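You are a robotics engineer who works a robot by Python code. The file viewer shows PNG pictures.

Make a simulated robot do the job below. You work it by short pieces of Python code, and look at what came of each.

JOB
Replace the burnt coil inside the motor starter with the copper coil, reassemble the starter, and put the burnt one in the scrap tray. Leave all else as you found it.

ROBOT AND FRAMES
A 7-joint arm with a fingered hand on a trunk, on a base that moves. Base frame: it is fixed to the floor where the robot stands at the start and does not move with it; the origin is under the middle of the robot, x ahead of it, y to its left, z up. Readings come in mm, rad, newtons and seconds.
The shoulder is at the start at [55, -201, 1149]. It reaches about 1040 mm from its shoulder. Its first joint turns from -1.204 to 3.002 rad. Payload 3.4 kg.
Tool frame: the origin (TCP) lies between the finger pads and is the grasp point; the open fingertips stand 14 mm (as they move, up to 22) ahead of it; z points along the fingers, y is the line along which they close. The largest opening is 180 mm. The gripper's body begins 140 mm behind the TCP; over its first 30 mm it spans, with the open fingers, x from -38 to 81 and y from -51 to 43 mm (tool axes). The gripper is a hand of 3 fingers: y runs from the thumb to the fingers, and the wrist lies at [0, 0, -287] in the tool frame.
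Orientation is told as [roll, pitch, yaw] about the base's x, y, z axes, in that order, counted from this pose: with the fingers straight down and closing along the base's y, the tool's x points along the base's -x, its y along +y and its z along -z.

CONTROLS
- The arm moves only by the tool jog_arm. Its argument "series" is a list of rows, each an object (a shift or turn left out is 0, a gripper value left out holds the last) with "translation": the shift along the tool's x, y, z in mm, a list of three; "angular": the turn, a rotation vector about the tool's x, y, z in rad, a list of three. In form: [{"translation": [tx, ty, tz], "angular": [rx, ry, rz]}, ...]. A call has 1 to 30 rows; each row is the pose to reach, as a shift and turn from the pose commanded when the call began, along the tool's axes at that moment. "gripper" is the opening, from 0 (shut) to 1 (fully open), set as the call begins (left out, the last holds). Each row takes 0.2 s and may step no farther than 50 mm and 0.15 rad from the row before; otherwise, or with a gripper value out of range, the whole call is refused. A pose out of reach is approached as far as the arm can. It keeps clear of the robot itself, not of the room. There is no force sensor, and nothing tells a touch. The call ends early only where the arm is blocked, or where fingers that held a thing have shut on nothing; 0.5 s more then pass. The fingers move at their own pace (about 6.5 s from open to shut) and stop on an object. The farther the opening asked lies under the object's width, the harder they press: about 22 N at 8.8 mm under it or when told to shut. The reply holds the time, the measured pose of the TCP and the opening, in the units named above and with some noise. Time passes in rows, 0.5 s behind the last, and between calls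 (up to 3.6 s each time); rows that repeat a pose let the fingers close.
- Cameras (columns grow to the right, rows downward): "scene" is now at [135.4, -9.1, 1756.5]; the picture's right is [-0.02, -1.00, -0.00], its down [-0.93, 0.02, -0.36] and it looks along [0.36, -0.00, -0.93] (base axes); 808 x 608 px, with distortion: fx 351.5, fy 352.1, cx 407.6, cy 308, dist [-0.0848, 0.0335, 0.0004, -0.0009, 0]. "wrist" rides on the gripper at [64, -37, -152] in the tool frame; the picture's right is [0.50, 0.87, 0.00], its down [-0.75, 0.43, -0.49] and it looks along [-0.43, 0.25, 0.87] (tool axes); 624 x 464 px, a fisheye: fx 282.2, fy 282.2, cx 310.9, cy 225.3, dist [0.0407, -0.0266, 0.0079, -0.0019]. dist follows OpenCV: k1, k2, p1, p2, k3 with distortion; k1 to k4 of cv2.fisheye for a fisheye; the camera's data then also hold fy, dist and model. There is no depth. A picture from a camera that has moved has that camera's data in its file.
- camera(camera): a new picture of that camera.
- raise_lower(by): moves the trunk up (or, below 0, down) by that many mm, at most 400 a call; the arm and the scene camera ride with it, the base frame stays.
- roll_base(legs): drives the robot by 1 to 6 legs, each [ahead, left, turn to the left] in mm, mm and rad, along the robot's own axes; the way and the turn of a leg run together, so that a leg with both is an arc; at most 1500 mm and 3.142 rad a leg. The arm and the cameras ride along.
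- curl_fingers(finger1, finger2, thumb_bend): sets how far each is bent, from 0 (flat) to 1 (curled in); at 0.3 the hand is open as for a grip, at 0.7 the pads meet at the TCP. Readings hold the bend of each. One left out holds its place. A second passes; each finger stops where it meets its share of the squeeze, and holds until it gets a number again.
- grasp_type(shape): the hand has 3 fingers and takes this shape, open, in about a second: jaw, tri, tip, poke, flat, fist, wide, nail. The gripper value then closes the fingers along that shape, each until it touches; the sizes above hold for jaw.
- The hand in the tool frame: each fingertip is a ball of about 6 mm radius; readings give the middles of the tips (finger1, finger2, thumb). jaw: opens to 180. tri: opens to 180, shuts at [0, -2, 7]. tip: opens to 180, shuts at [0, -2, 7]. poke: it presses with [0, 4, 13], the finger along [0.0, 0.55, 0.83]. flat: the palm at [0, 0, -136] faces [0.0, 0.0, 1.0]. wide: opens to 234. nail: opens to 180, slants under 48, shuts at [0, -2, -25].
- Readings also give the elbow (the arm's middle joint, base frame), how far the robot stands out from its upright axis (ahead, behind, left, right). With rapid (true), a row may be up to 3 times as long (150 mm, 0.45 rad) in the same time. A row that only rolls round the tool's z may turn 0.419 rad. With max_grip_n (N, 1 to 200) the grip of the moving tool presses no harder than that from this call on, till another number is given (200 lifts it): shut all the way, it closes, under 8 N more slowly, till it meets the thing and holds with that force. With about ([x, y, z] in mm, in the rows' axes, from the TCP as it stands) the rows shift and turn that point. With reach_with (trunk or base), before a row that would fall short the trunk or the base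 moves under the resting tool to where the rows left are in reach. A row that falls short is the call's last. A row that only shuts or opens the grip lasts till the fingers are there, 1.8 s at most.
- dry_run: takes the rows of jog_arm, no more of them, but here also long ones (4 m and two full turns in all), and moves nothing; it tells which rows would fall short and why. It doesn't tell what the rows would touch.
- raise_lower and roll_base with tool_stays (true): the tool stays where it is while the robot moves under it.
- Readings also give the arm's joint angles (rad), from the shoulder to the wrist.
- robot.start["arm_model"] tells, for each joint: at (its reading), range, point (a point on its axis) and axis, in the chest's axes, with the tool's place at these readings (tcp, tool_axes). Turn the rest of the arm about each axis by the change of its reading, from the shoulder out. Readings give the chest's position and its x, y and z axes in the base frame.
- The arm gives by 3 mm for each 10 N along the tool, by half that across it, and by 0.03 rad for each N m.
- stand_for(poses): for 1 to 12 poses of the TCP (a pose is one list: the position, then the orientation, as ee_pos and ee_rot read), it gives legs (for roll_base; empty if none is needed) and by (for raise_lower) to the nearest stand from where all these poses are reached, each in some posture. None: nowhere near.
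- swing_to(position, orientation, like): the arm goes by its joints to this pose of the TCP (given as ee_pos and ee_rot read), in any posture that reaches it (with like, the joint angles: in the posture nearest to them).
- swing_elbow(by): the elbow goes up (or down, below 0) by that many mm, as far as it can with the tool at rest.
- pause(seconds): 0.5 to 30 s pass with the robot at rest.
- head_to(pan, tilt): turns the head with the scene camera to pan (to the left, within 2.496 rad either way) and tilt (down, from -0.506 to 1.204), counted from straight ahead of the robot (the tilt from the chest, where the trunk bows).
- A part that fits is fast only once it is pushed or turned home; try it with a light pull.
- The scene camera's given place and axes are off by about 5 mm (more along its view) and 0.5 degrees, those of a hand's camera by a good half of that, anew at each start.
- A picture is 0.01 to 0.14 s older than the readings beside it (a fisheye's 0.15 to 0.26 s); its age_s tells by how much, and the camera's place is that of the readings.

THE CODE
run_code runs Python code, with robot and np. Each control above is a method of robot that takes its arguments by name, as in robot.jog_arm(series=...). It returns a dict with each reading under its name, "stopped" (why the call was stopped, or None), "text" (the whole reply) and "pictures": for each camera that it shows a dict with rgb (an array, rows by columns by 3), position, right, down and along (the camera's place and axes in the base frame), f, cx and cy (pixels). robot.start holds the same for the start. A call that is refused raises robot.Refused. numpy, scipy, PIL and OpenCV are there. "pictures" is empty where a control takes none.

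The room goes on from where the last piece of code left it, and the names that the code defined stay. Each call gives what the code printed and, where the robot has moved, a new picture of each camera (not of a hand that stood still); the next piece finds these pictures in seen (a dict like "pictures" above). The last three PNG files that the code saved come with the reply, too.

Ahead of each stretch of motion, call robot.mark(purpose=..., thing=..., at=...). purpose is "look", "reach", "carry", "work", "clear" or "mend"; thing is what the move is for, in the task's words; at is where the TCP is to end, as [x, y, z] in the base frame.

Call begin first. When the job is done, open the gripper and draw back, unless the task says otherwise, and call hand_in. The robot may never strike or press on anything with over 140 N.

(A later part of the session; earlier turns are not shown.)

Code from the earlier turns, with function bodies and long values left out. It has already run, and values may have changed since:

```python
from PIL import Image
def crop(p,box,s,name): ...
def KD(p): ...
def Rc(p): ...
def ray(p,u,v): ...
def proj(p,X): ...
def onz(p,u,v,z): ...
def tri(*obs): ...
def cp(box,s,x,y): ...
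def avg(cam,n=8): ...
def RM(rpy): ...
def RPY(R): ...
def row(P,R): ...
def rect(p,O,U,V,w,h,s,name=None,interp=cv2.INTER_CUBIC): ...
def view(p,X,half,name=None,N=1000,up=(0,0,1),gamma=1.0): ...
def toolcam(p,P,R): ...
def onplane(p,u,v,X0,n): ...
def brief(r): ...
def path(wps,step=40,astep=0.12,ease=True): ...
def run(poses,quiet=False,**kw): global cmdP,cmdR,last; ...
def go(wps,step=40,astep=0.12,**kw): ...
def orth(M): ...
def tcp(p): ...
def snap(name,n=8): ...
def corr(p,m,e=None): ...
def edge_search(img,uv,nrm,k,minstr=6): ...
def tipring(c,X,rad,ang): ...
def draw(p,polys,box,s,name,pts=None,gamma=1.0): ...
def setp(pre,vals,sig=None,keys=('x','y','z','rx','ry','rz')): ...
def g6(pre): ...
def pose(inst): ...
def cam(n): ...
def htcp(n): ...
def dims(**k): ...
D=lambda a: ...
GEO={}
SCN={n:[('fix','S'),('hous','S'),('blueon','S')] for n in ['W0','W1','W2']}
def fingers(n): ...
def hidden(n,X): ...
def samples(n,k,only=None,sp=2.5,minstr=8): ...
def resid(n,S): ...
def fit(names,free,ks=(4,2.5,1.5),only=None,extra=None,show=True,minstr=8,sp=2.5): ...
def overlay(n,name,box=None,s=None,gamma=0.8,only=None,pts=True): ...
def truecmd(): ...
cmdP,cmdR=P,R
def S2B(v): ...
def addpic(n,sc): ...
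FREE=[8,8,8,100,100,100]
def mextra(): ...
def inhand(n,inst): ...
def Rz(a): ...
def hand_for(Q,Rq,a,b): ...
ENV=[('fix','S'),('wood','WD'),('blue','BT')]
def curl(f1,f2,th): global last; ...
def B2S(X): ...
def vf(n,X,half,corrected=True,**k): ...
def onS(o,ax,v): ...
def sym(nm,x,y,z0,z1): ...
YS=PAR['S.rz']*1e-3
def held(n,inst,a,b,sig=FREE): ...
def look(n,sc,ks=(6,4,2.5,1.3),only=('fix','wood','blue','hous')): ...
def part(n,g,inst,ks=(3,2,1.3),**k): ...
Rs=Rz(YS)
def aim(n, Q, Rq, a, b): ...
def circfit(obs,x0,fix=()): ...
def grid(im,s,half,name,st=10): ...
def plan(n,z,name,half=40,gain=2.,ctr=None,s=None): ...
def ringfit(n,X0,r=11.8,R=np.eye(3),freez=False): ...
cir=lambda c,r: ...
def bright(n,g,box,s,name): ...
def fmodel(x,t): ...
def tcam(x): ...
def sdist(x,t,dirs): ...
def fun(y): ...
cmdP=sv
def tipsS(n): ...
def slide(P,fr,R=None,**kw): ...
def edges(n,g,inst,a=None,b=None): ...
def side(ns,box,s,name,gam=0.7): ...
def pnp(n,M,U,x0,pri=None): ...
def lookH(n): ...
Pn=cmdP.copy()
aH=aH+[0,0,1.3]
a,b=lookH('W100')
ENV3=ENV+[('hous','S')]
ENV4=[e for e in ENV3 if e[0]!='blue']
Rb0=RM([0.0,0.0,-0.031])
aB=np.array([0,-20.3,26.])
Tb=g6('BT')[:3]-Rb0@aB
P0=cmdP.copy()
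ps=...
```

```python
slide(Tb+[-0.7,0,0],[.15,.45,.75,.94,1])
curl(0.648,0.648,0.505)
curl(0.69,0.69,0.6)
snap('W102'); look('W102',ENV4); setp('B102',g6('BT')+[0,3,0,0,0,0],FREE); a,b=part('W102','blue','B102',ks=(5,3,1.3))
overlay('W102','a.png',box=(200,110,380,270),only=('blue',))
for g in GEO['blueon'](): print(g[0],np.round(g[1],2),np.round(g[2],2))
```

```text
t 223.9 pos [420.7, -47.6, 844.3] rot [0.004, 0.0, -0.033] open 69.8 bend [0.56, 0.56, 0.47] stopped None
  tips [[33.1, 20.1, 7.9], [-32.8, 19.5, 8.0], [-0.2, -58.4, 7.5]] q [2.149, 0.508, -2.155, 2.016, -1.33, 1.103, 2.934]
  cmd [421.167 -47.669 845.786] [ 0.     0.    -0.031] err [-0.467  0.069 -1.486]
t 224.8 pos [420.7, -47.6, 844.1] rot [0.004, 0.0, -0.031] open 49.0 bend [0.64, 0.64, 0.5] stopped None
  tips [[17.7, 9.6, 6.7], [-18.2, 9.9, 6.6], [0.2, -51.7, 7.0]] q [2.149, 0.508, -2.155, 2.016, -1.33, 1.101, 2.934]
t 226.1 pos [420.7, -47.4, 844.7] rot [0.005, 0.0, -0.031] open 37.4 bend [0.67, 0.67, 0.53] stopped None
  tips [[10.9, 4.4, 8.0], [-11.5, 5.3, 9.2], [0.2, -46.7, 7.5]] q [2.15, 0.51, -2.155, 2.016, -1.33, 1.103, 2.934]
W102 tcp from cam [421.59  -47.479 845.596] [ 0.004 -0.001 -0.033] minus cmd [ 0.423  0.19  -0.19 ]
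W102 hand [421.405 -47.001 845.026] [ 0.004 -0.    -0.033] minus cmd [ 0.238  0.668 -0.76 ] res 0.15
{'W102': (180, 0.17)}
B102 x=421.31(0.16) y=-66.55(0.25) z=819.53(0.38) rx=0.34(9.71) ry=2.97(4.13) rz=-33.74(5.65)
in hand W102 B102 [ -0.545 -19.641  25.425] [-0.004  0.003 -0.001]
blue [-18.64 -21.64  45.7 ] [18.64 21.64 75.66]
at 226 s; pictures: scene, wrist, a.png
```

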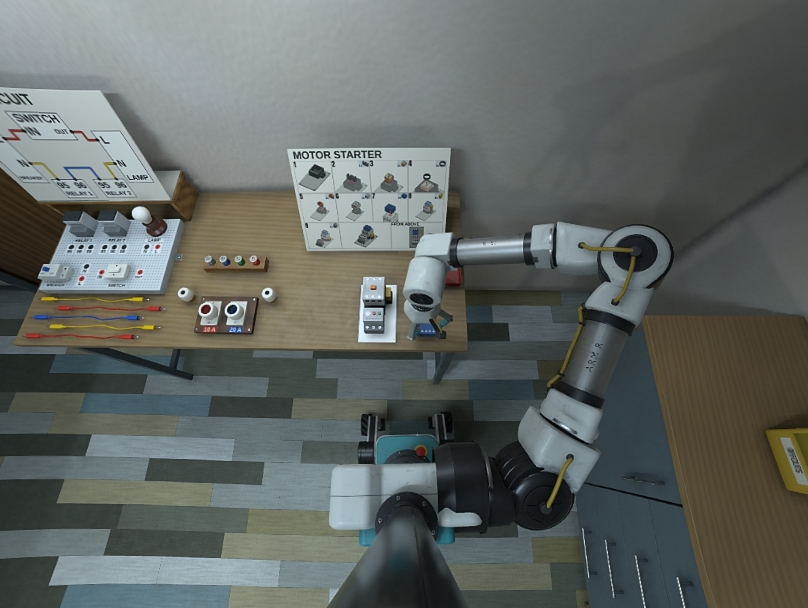

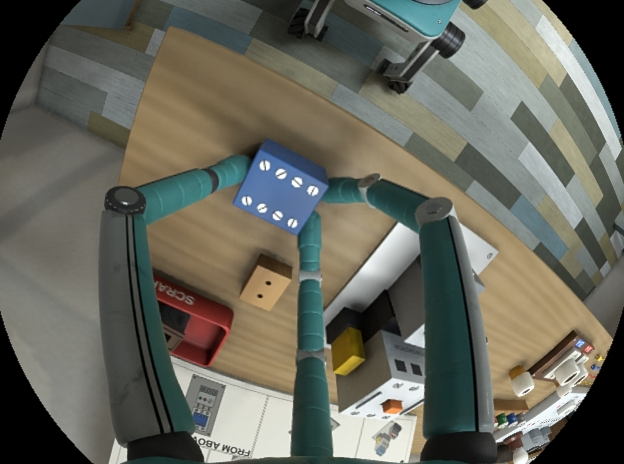

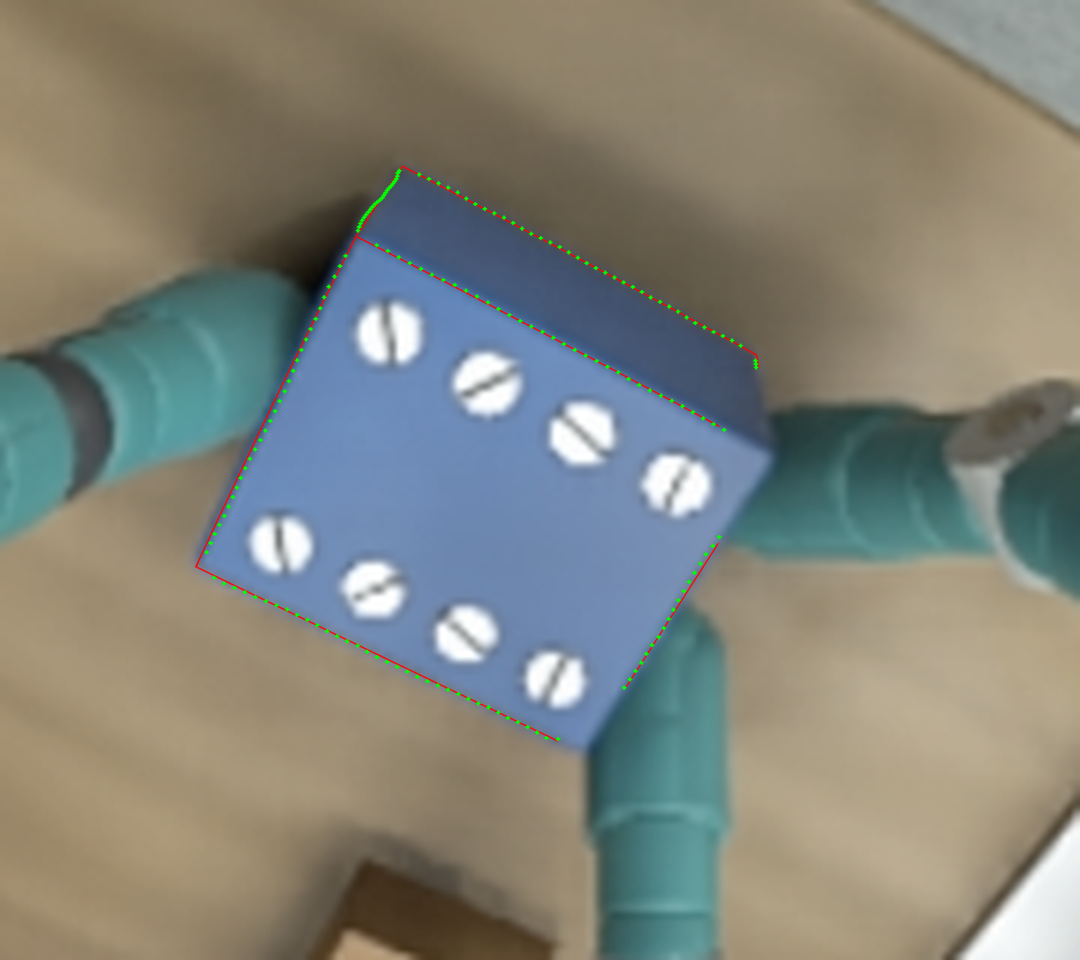

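```python
aB,bB=a,b
Pt,Rt=hand_for(S2B((-0.4,-0.4,58)),Rs,aB,bB); print(Pt,RPY(Rt))
robot.mark(purpose='carry',thing='blue contact block',at=(Pt-[0,0,12.3]).round(1).tolist())
P0=cmdP.copy()
ps=[(P0+[0,0,1],cmdR),(P0+[0,0,5],cmdR)]+path([(P0+[0,0,35],None),(P0+[10,15,80],None),(P0*.55+Pt*.45+[0,0,68],Rt),(Pt+[-10,-15,14],None),(Pt+[0,0,7],None),(Pt+[0,0,2],None)],17,0.09)+[(Pt+[0,0,.3],Rt),(Pt,Rt)]
print(len(ps)); run(ps)
def lookB(n,ks=(6,3,1.3)):
    snap(n); inst='B'+n[1:]
    look(n,ENV4,only=('fix','wood')); held(n,inst,aB,bB); part(n,'blue',inst,ks=ks,show=False); look(n,SCN[n],only=('fix','wood','hous')); a,b=part(n,'blue',inst); Q,Rq=pose(inst); print('bottom',B2S(Q),'top',B2S(Q+Rq@[0,0,30])); return a,b
a,b=lookB('W103'); overlay('W103','a.png',box=(200,100,380,270),only=('blue','hous'))
```

```text
[518.45   95.534 939.058] [ 0.004 -0.003 -0.033]
20
t 230.4 pos [520.6, 95.3, 938.5] rot [0.004, 0.0, -0.031] open 37.4 bend [0.67, 0.67, 0.53] stopped None
  tips [[11.4, 4.0, 8.8], [-11.5, 4.5, 9.4], [-0.6, -46.9, 8.5]] q [2.155, 0.157, -2.014, 1.471, -1.056, 1.29, 2.74]
  cmd [518.45   95.534 939.058] [ 0.004 -0.003 -0.033] err [ 2.15  -0.234 -0.558]
W103 tcp from cam [519.203  96.323 938.496] [ 0.005  0.001 -0.033] minus cmd [ 0.753  0.788 -0.561]
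W103 hand [519.484  96.277 939.227] [ 0.004  0.001 -0.032] minus cmd [1.034 0.742 0.169] res 0.09
in hand W103 B103 [ -0.486 -21.224  25.239] [-0.009  0.008 -0.008]
W103 hand [519.502  96.299 939.243] [ 0.004  0.001 -0.032] minus cmd [1.052 0.765 0.185] res 0.11
{'W103': (180, 0.12)}
B103 x=519.30(0.15) y=75.15(0.24) z=913.92(0.33) rx=-5.40(9.08) ry=9.30(4.00) rz=-39.32(5.20)
in hand W103 B103 [ -0.489 -21.24   25.242] [-0.009  0.008 -0.008]
bottom [ 0.504 -1.194 58.357] top [ 0.777 -1.023 88.355]
at 230 s; pictures: scene, wrist, a.png
```

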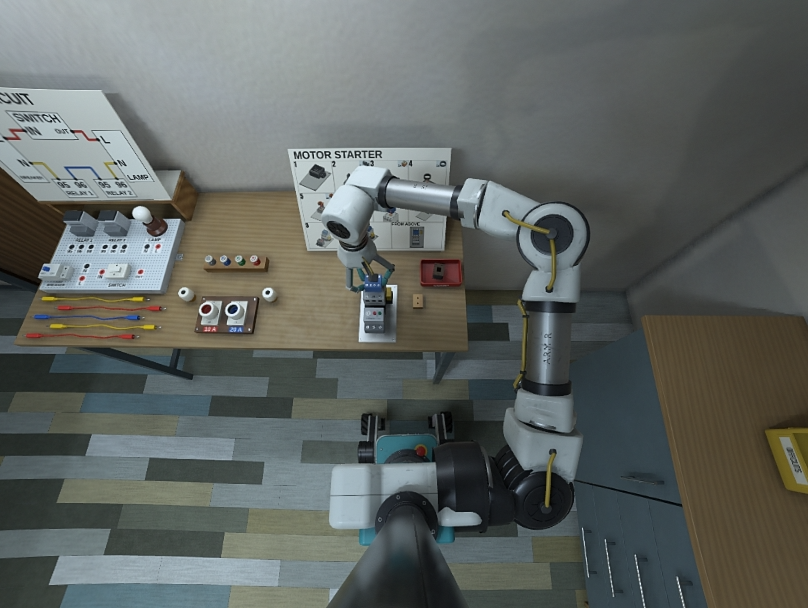

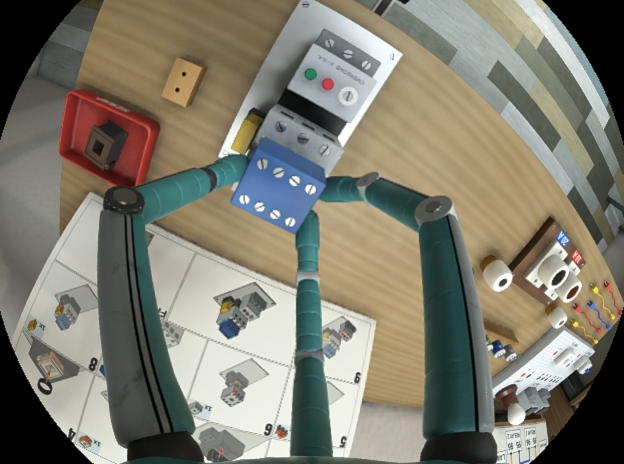

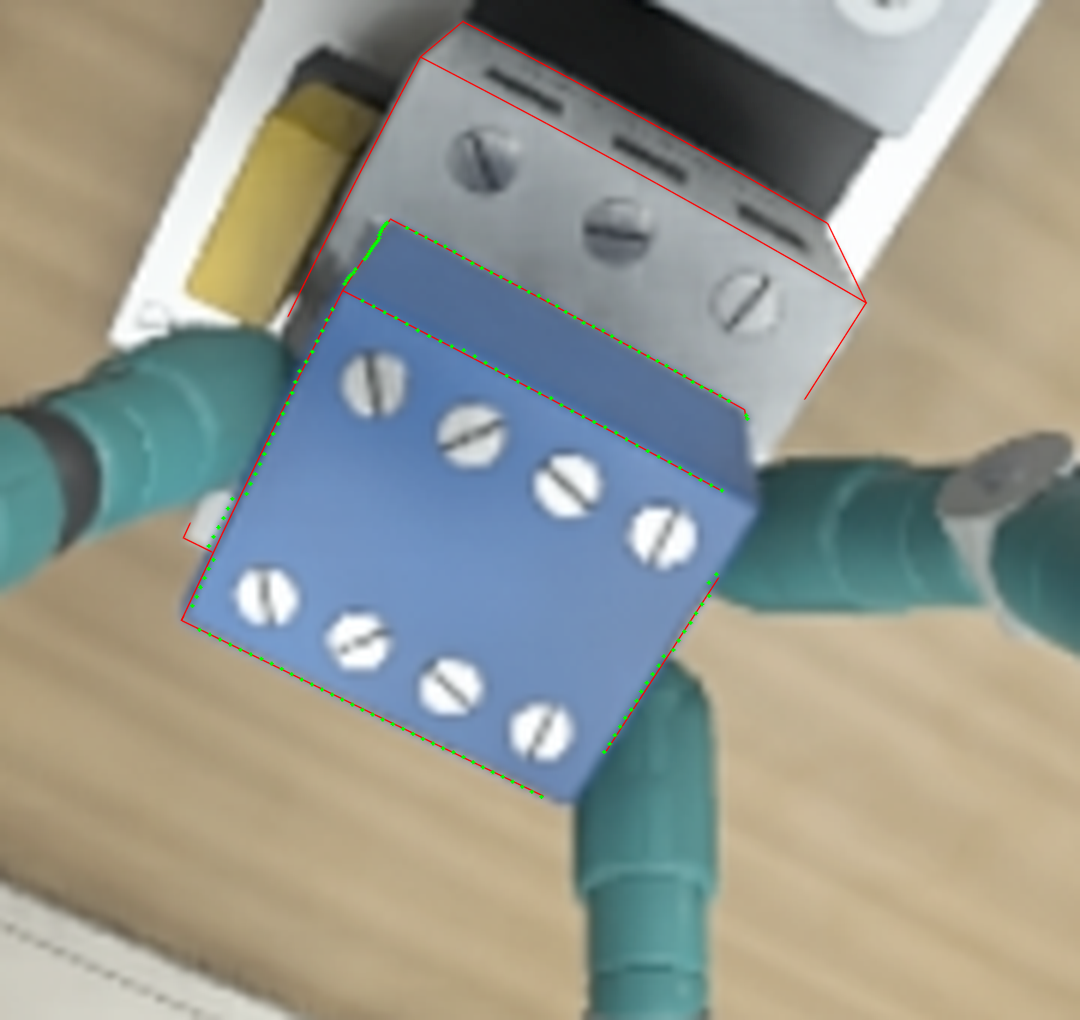

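```python
aB,bB=a,b
for n in ('W2','W3'):
    sv=SCN[n]; SCN[n]=[e for e in sv if e[0] not in('blueon','blue')]; setp('Bo',[*S2B((0,0,45.7)),0,0,YS*1e3],FREE); part(n,'blue','Bo'); print(B2S(pose('Bo')[0])); SCN[n]=sv
P,R=aim('W103',S2B((0.05,0.15,50)),Rs,aB,bB); print(P,RPY(R))
P0=cmdP.copy()
run([(np.r_[P[:2],P0[2]+(P[2]-P0[2])*f],R) for f in (.03,.2,.42,.64,.85,.98,1)])
a,b=lookB('W104'); overlay('W104','a.png',box=(200,100,380,270),only=('blue','hous'))
```

```text
{'W2': (266, 0.09)}
Bo x=518.62(0.15) y=76.09(0.14) z=901.20(0.37) rx=-20.27(5.21) ry=14.08(4.58) rz=-38.60(3.54)
in hand W2 Bo [-3.912  2.436 59.434] [-0.021  0.01  -0.04 ]
[-0.208 -0.282 45.64 ]
{'W3': (267, 0.11)}
Bo x=518.74(0.14) y=76.11(0.10) z=901.11(0.26) rx=-19.78(4.16) ry=6.28(4.01) rz=-39.34(2.90)
in hand W3 Bo [-1.184  2.267 23.23 ] [-0.021  0.002 -0.004]
[-0.095 -0.253 45.544]
[517.696  96.756 930.816] [ 0.009 -0.012 -0.028]
t 232.1 pos [518.0, 97.9, 931.7] rot [0.004, -0.01, -0.032] open 37.4 bend [0.67, 0.67, 0.53] stopped None
  tips [[11.4, 4.0, 8.8], [-11.5, 4.5, 9.4], [-0.6, -46.9, 8.5]] q [2.149, 0.155, -2.021, 1.485, -1.072, 1.271, 2.752]
  cmd [517.696  96.756 930.816] [ 0.009 -0.012 -0.028] err [0.304 1.144 0.884]
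W104 tcp from cam [518.156  97.005 930.415] [ 0.006 -0.006 -0.033] minus cmd [ 0.46   0.249 -0.401]
W104 hand [518.638  97.649 930.261] [ 0.005 -0.007 -0.032] minus cmd [ 0.942  0.893 -0.555] res 0.08
in hand W104 B104 [ -0.361 -21.391  24.864] [-0.006  0.008 -0.009]
W104 hand [518.605  97.687 930.256] [ 0.005 -0.007 -0.032] minus cmd [ 0.908  0.93  -0.56 ] res 0.1
{'W104': (185, 0.09)}
B104 x=518.48(0.15) y=76.42(0.23) z=905.29(0.32) rx=-0.49(8.79) ry=0.59(3.98) rz=-40.63(5.09)
in hand W104 B104 [ -0.361 -21.388  24.862] [-0.006  0.008 -0.009]
bottom [-0.366  0.042 49.727] top [-0.349  0.058 79.727]
at 232 s; pictures: scene, wrist, a.png
```

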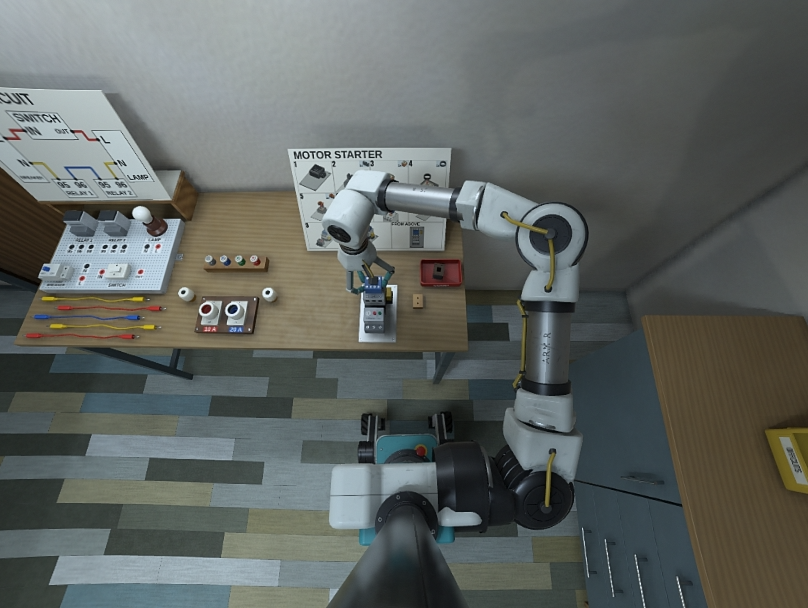

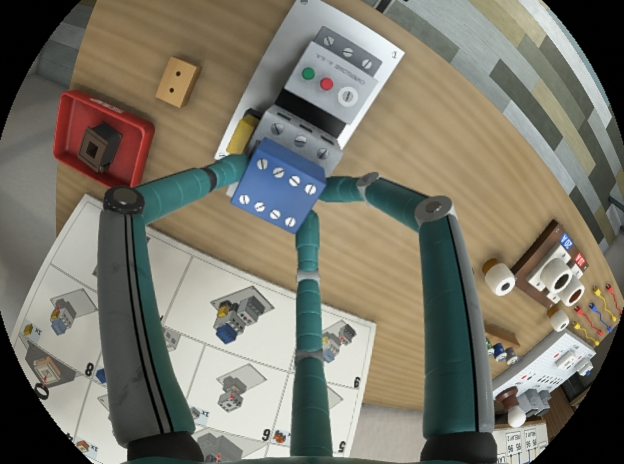

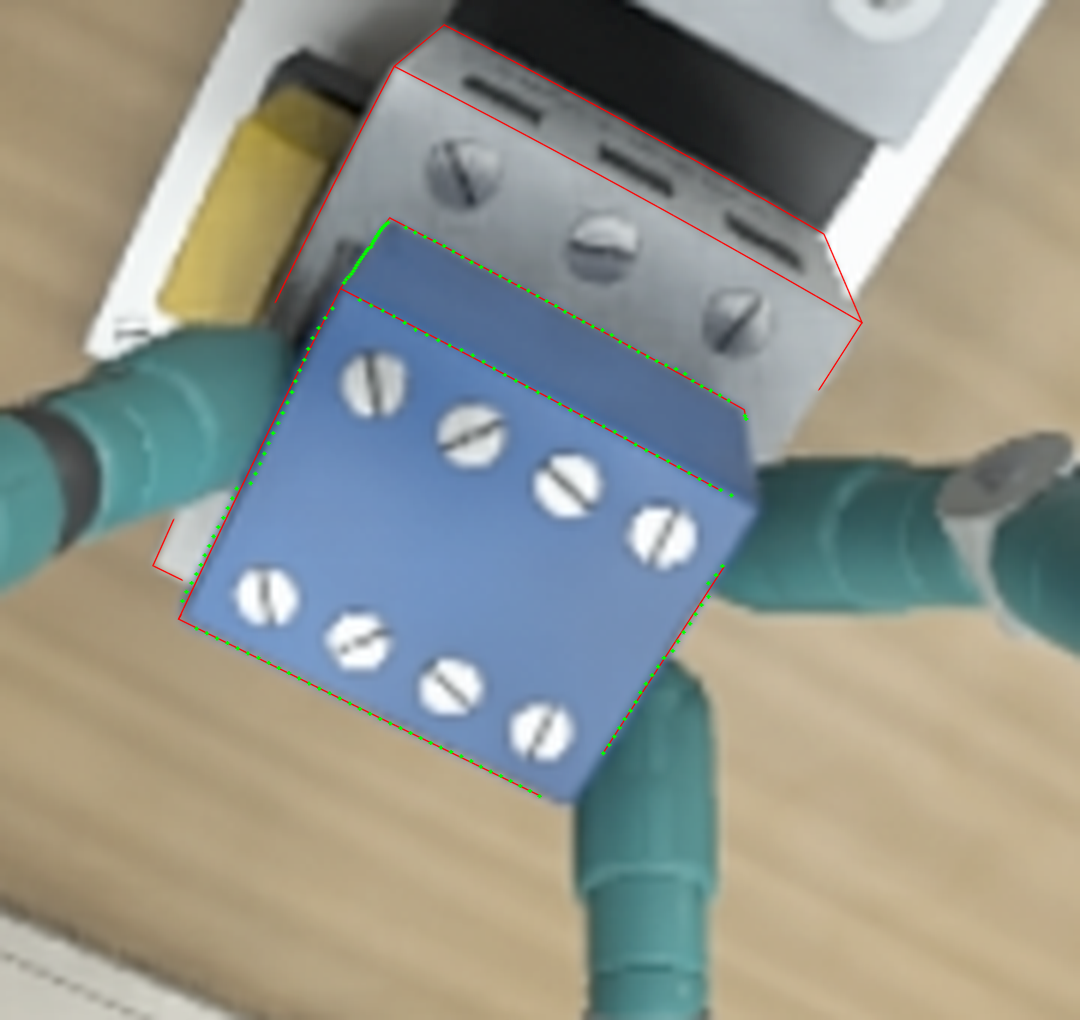

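```python
aB,bB=a,b
robot.mark(purpose='work',thing='blue contact block',at=(cmdP-[0,0,9]).round(1).tolist())
Pn=cmdP+Rs@[0.25,0,0]; Rn=Rz(0.003)@cmdR
run([(Pn+[0,0,-d],Rn) for d in (0.6,1.8,3.0,4.2,5.2,5.6)])
a,b=lookB('W105'); overlay('W105','a.png',box=(200,100,380,270),only=('blue','hous'))
```

```text
t 233.4 pos [519.3, 97.1, 927.0] rot [0.006, -0.007, -0.023] open 37.4 bend [0.68, 0.67, 0.53] stopped None
  tips [[10.2, 3.7, 9.3], [-11.5, 4.5, 9.4], [-0.6, -46.9, 8.5]] q [2.142, 0.154, -2.023, 1.485, -1.077, 1.265, 2.745]
  cmd [517.946  96.748 925.216] [ 0.009 -0.012 -0.025] err [1.354 0.352 1.784]
W105 tcp from cam [519.268  99.422 926.891] [ 0.006 -0.009 -0.023] minus cmd [1.322 2.674 1.675]
W105 hand [517.874  97.344 926.647] [ 0.005 -0.008 -0.022] minus cmd [-0.072  0.597  1.431] res 0.09
in hand W105 B105 [ -0.463 -21.42   24.306] [-0.     0.007 -0.009]
W105 hand [517.875  97.357 926.683] [ 0.005 -0.008 -0.022] minus cmd [-0.071  0.609  1.467] res 0.11
{'W105': (188, 0.1)}
B105 x=518.06(0.14) y=76.06(0.22) z=902.27(0.31) rx=5.11(8.64) ry=-1.28(3.90) rz=-31.22(4.84)
in hand W105 B105 [ -0.463 -21.421  24.306] [-0.     0.007 -0.009]
bottom [-0.769 -0.329 46.701] top [-0.802 -0.483 76.701]
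at 233 s; pictures: scene, wrist, a.png
```

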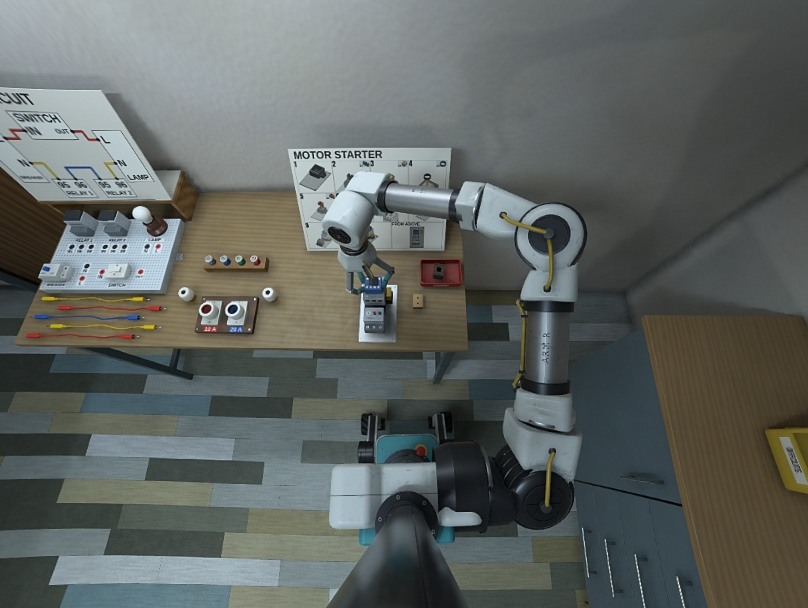

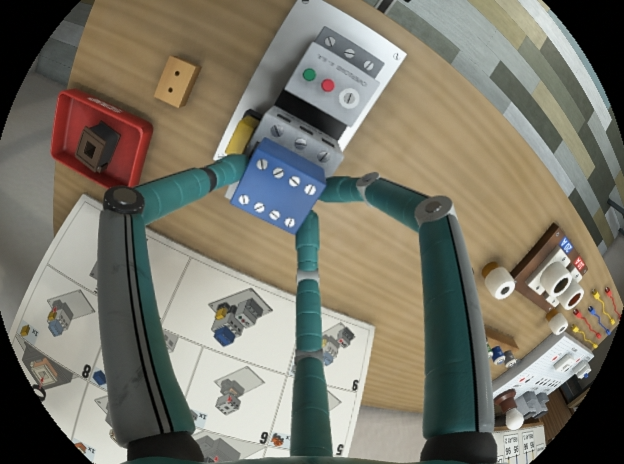

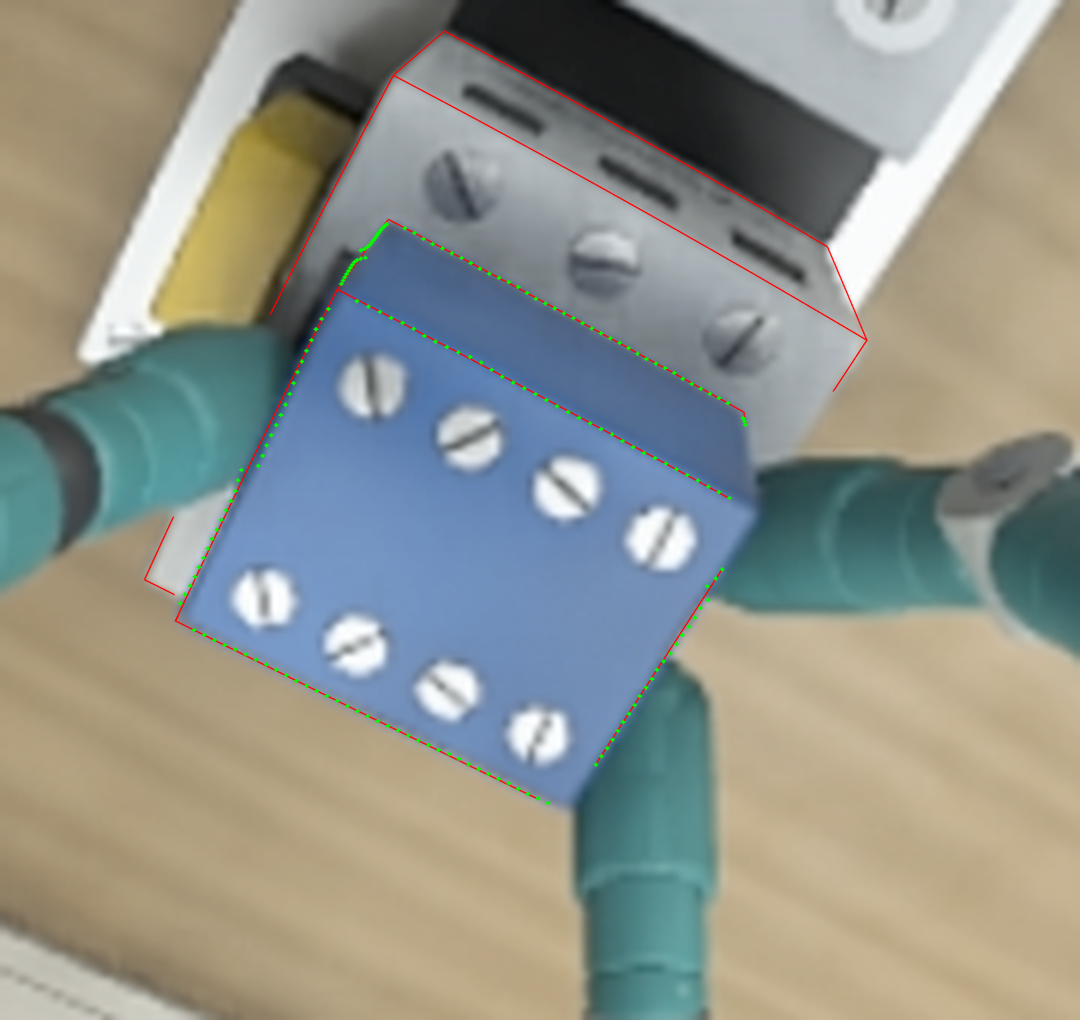

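```python
aB,bB=a,b
Pn=cmdP+Rs@[0.55,0.1,0]
run([(Pn+[0,0,-d],cmdR) for d in (0.8,2,3.2,4.2,4.2)])
a,b=lookB('W106',ks=(3,2,1.3)); overlay('W106','a.png',box=(200,100,380,270),only=('blue','hous'))
```

```text
t 234.5 pos [519.8, 97.5, 925.8] rot [0.004, -0.009, -0.023] open 37.4 bend [0.68, 0.67, 0.53] stopped None
  tips [[9.9, 4.0, 8.1], [-11.5, 4.5, 9.4], [-0.6, -46.9, 8.5]] q [2.14, 0.152, -2.025, 1.48, -1.079, 1.265, 2.745]
  cmd [518.499  96.829 921.016] [ 0.009 -0.012 -0.025] err [1.301 0.671 4.784]
W106 tcp from cam [519.741  98.292 925.384] [ 0.003 -0.01  -0.025] minus cmd [1.242 1.464 4.368]
W106 hand [518.559  97.689 925.143] [ 0.004 -0.01  -0.023] minus cmd [0.06  0.86  4.127] res 0.08
in hand W106 B106 [ -0.338 -21.524  23.628] [-0.006  0.015 -0.01 ]
W106 hand [518.564  97.701 925.175] [ 0.003 -0.01  -0.023] minus cmd [0.065 0.872 4.159] res 0.09
{'W106': (191, 0.11)}
B106 x=518.63(0.15) y=76.25(0.21) z=901.48(0.31) rx=-2.77(8.21) ry=5.99(3.97) rz=-32.99(4.86)
in hand W106 B106 [ -0.338 -21.524  23.628] [-0.006  0.015 -0.01 ]
bottom [-0.205 -0.116 45.914] top [-0.028 -0.027 75.913]
at 235 s; pictures: scene, wrist, a.png
```

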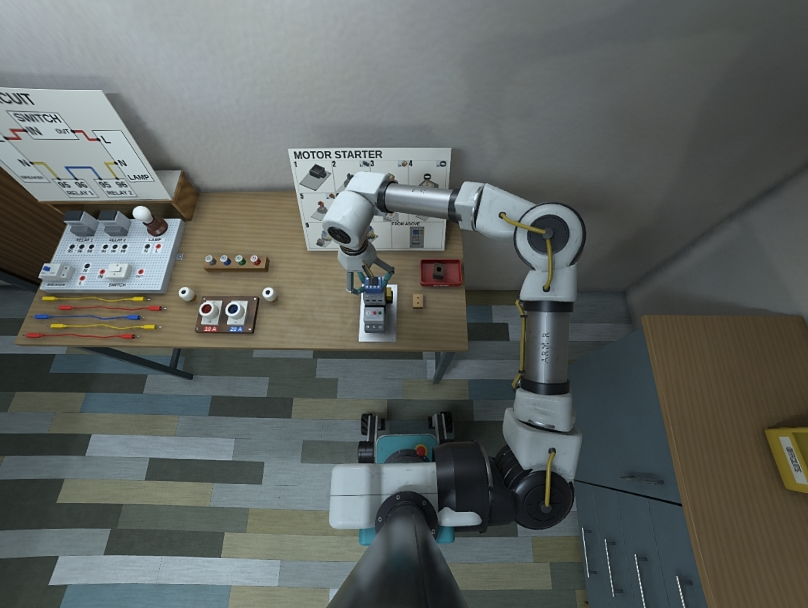

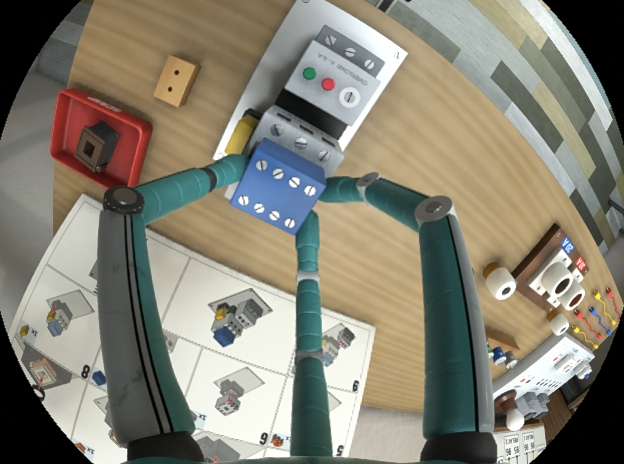

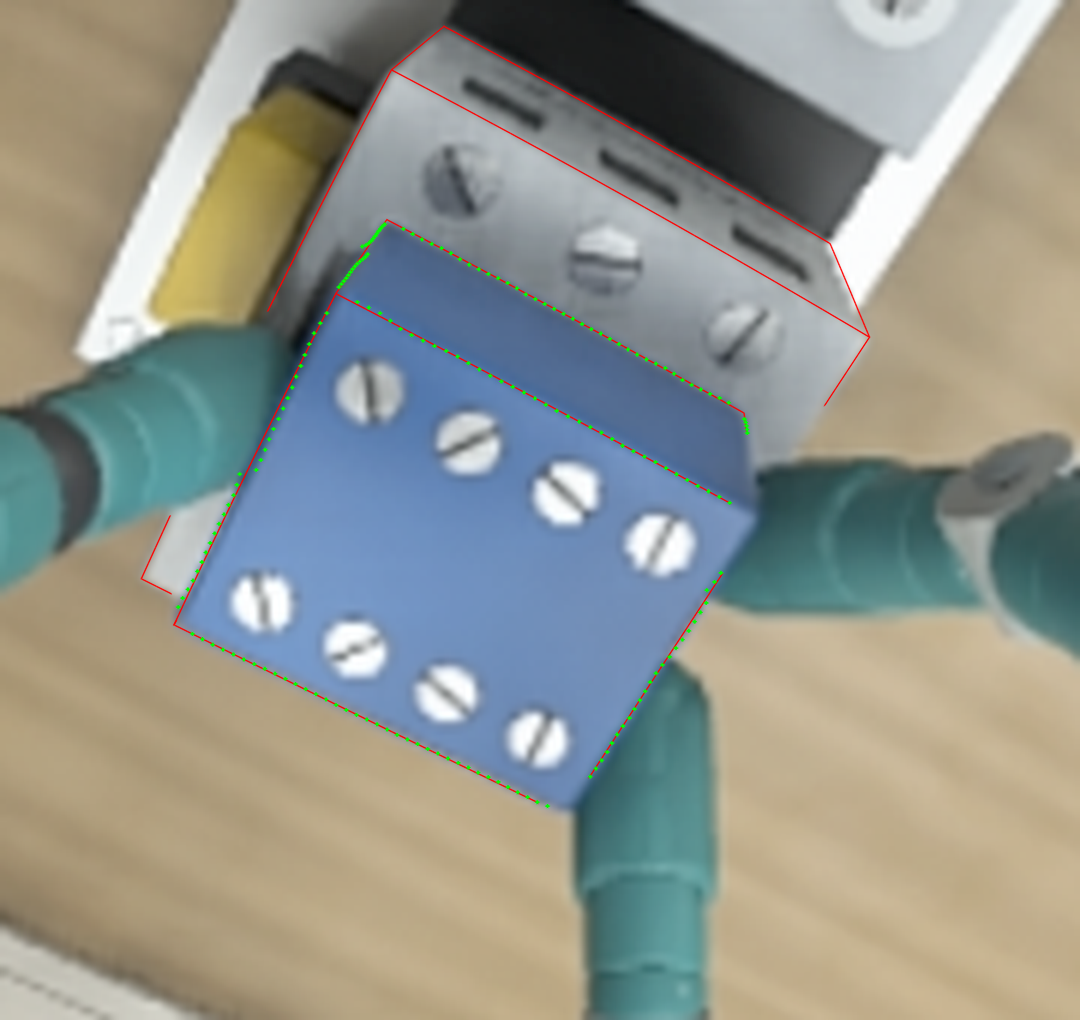

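```python
aB,bB=a+[0,0,1.2],b
run([(np.r_[Pn[:2],z],cmdR) for z in (923.5,925.8,927.4,928.3,928.6,928.6)])
a,b=lookB('W107',ks=(3,2,1.3)); overlay('W107','a.png',box=(200,100,380,270),only=('blue','hous'))
```

```text
t 235.8 pos [519.0, 96.6, 927.8] rot [0.007, -0.007, -0.023] open 37.1 bend [0.67, 0.67, 0.53] stopped None
  tips [[10.1, 5.3, 9.2], [-11.5, 4.5, 9.4], [-0.6, -46.9, 8.5]] q [2.142, 0.157, -2.021, 1.485, -1.075, 1.267, 2.744]
  cmd [518.499  96.829 928.6  ] [ 0.009 -0.012 -0.025] err [ 0.501 -0.229 -0.8  ]
W107 tcp from cam [519.208  96.513 927.136] [ 0.008 -0.005 -0.024] minus cmd [ 0.709 -0.316 -1.464]
W107 hand [518.793  97.38  926.464] [ 0.006 -0.006 -0.023] minus cmd [ 0.294  0.552 -2.136] res 0.09
in hand W107 B107 [ -0.268 -21.345  24.907] [-0.005  0.014 -0.009]
W107 hand [518.774  97.447 926.436] [ 0.006 -0.006 -0.023] minus cmd [ 0.275  0.618 -2.164] res 0.1
{'W107': (195, 0.09)}
B107 x=518.72(0.14) y=76.25(0.20) z=901.41(0.31) rx=0.75(8.12) ry=7.44(3.84) rz=-31.37(4.69)
in hand W107 B107 [ -0.268 -21.345  24.907] [-0.005  0.014 -0.009]
bottom [-0.119 -0.119 45.841] top [ 0.105 -0.134 75.84 ]
at 236 s; pictures: scene, wrist, a.png
```

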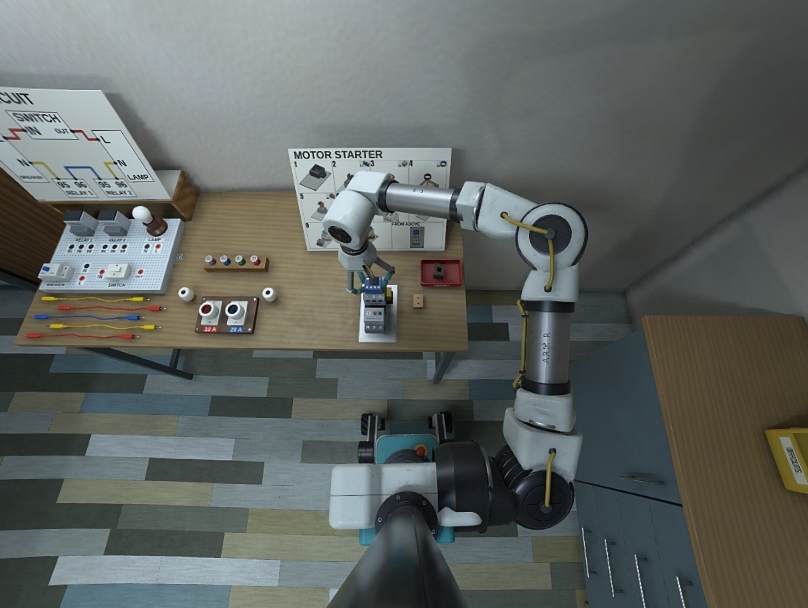

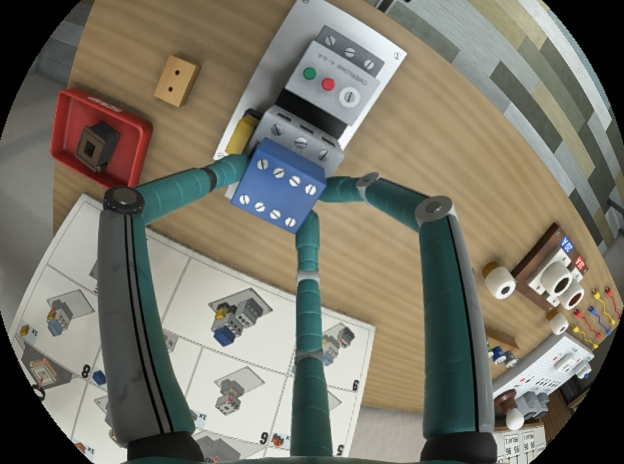

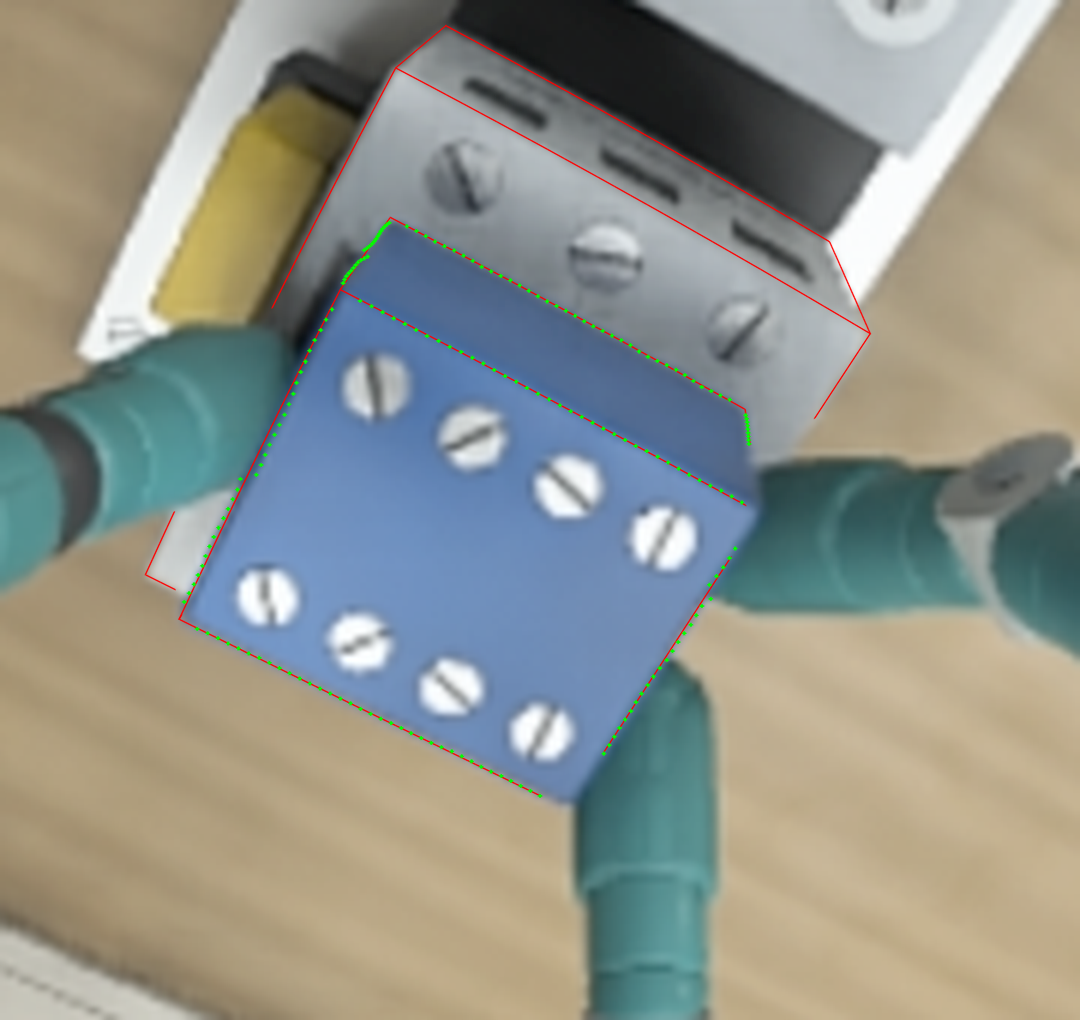

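```python
aB,bB=a,b
run([(np.r_[Pn[:2],z],cmdR) for z in (929.0,929.3)])
a,b=lookB('W108',ks=(3,2,1.3))
```

```text
t 236.3 pos [519.0, 96.7, 927.9] rot [0.007, -0.007, -0.023] open 37.1 bend [0.67, 0.67, 0.53] stopped None
  tips [[10.6, 3.3, 9.1], [-11.5, 4.5, 9.4], [-0.6, -46.9, 8.5]] q [2.142, 0.157, -2.021, 1.487, -1.075, 1.267, 2.745]
  cmd [518.499  96.829 929.3  ] [ 0.009 -0.012 -0.025] err [ 0.501 -0.129 -1.4  ]
W108 tcp from cam [519.211  96.619 927.263] [ 0.008 -0.005 -0.024] minus cmd [ 0.711 -0.21  -2.037]
W108 hand [518.768  97.396 926.576] [ 0.007 -0.006 -0.023] minus cmd [ 0.269  0.568 -2.724] res 0.08
in hand W108 B108 [ -0.255 -21.355  24.978] [-0.007  0.014 -0.009]
W108 hand [518.752  97.457 926.56 ] [ 0.007 -0.006 -0.023] minus cmd [ 0.252  0.628 -2.74 ] res 0.1
{'W108': (183, 0.11)}
B108 x=518.68(0.15) y=76.28(0.23) z=901.43(0.32) rx=0.73(9.11) ry=8.00(3.95) rz=-31.58(5.03)
in hand W108 B108 [ -0.255 -21.355  24.978] [-0.007  0.014 -0.009]
bottom [-0.159 -0.09  45.868] top [ 0.081 -0.103 75.867]
at 236 s; pictures: scene, wrist
```

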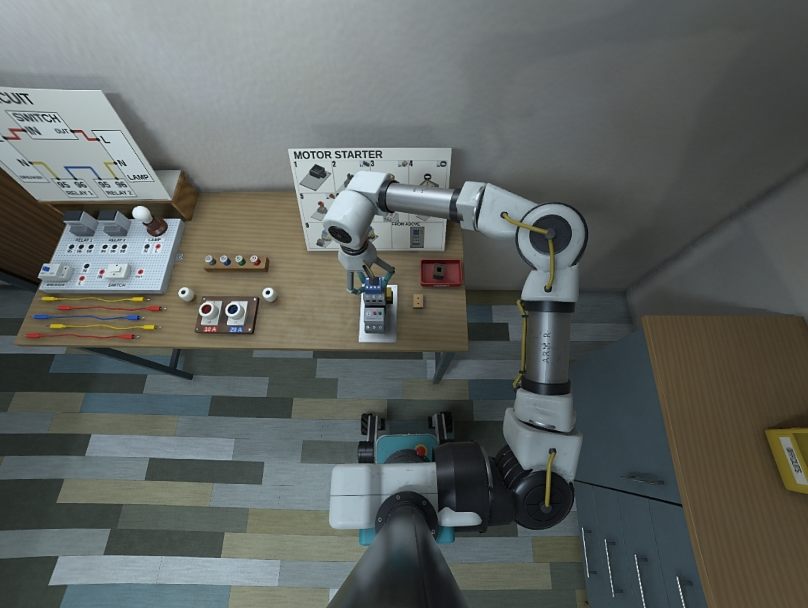

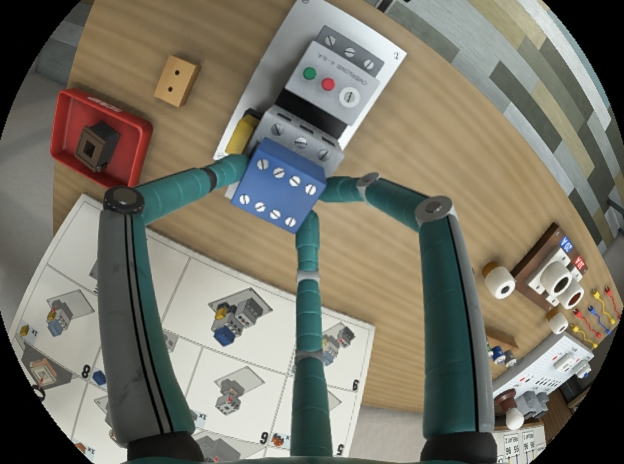

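```python
robot.mark(purpose='clear',thing='blue contact block',at=[466,20,1020])
curl(0.57,0.57,0.46)
P0=cmdP.copy()
ps=path([(P0+[0,0,35],None),(P0+[-12,-16,62],None),((467,21.5,1019.5),None)],14)+[(np.array([466,20,1020.]),cmdR)]
run(ps,gripper=1.0)
snap('W109'); look('W109',ENV4,only=('fix','wood'))
setp('Hf',g6('S')+[0,0,.15,0,0,0],[3,3,3,3,3,20]); setp('Bf',[*S2B((0,0,45.7)),0,0,YS*1e3],[3,3,3,3,3,20])
SCN['W109']=[('fix','S'),('wood','WD'),('hous','Hf'),('blue','Bf')]; look('W109',SCN['W109'],only=('fix','wood'))
fit(['W109'],['Hf','Bf'],ks=(2.5,1.3),sp=1.2); print(B2S(pose('Hf')[0]),B2S(pose('Bf')[0]))
overlay('W109','a.png')
sc=avg('scene'); s0=robot.start['pictures']['scene']['rgb']
W=Image.new('RGB',(1440,1380))
for i,im in enumerate((s0,sc['rgb'])): W.paste(Image.fromarray(np.clip(im*1.25,0,255).astype(np.uint8)).crop((0,135,480,365)).resize((1440,690),Image.LANCZOS),(0,690*i))
W.save('b.png')
```

```text
t 237.4 pos [519.3, 97.8, 928.7] rot [0.007, -0.006, -0.023] open 71.2 bend [0.56, 0.56, 0.45] stopped None
  tips [[32.7, 17.8, 7.2], [-33.3, 18.4, 7.8], [-0.6, -60.9, 8.0]] q [2.143, 0.155, -2.019, 1.482, -1.073, 1.271, 2.744]
t 240.4 pos [466.1, 22.5, 1019.2] rot [0.009, -0.01, -0.024] open 178.6 bend [0.3, 0.3, 0.3] stopped None
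  tips [[83.4, 48.1, 7.4], [-82.6, 48.1, 7.5], [0.0, -96.5, 8.2]] q [2.311, 0.386, -1.95, 1.726, -1.023, 1.381, 2.772]
  cmd [ 466.   20. 1020.] [ 0.009 -0.012 -0.025] err [ 0.1  2.5 -0.8]
W109 tcp from cam [ 465.074   20.767 1018.463] [ 0.011 -0.01  -0.023] minus cmd [-0.926  0.767 -1.537]
W109 hand [ 467.425   22.888 1017.325] [ 0.012 -0.011 -0.022] minus cmd [ 1.425  2.888 -2.675] res 0.11
W109 hand [ 467.425   22.888 1017.325] [ 0.012 -0.011 -0.022] minus cmd [ 1.425  2.888 -2.675] res 0.11
{'W109': (1632, 0.11)}
Hf x=519.00(0.30) y=76.30(0.21) z=855.56(0.74) rx=-1.74(2.53) ry=-1.80(2.78) rz=-32.44(3.01)
Bf x=518.75(0.29) y=76.30(0.24) z=901.39(0.63) rx=-0.81(2.77) ry=-0.78(2.71) rz=-33.31(4.64)
[ 0.16  -0.052 -0.007] [-0.087 -0.065 45.828]
at 240 s; pictures: scene, wrist, a.png, b.png
```

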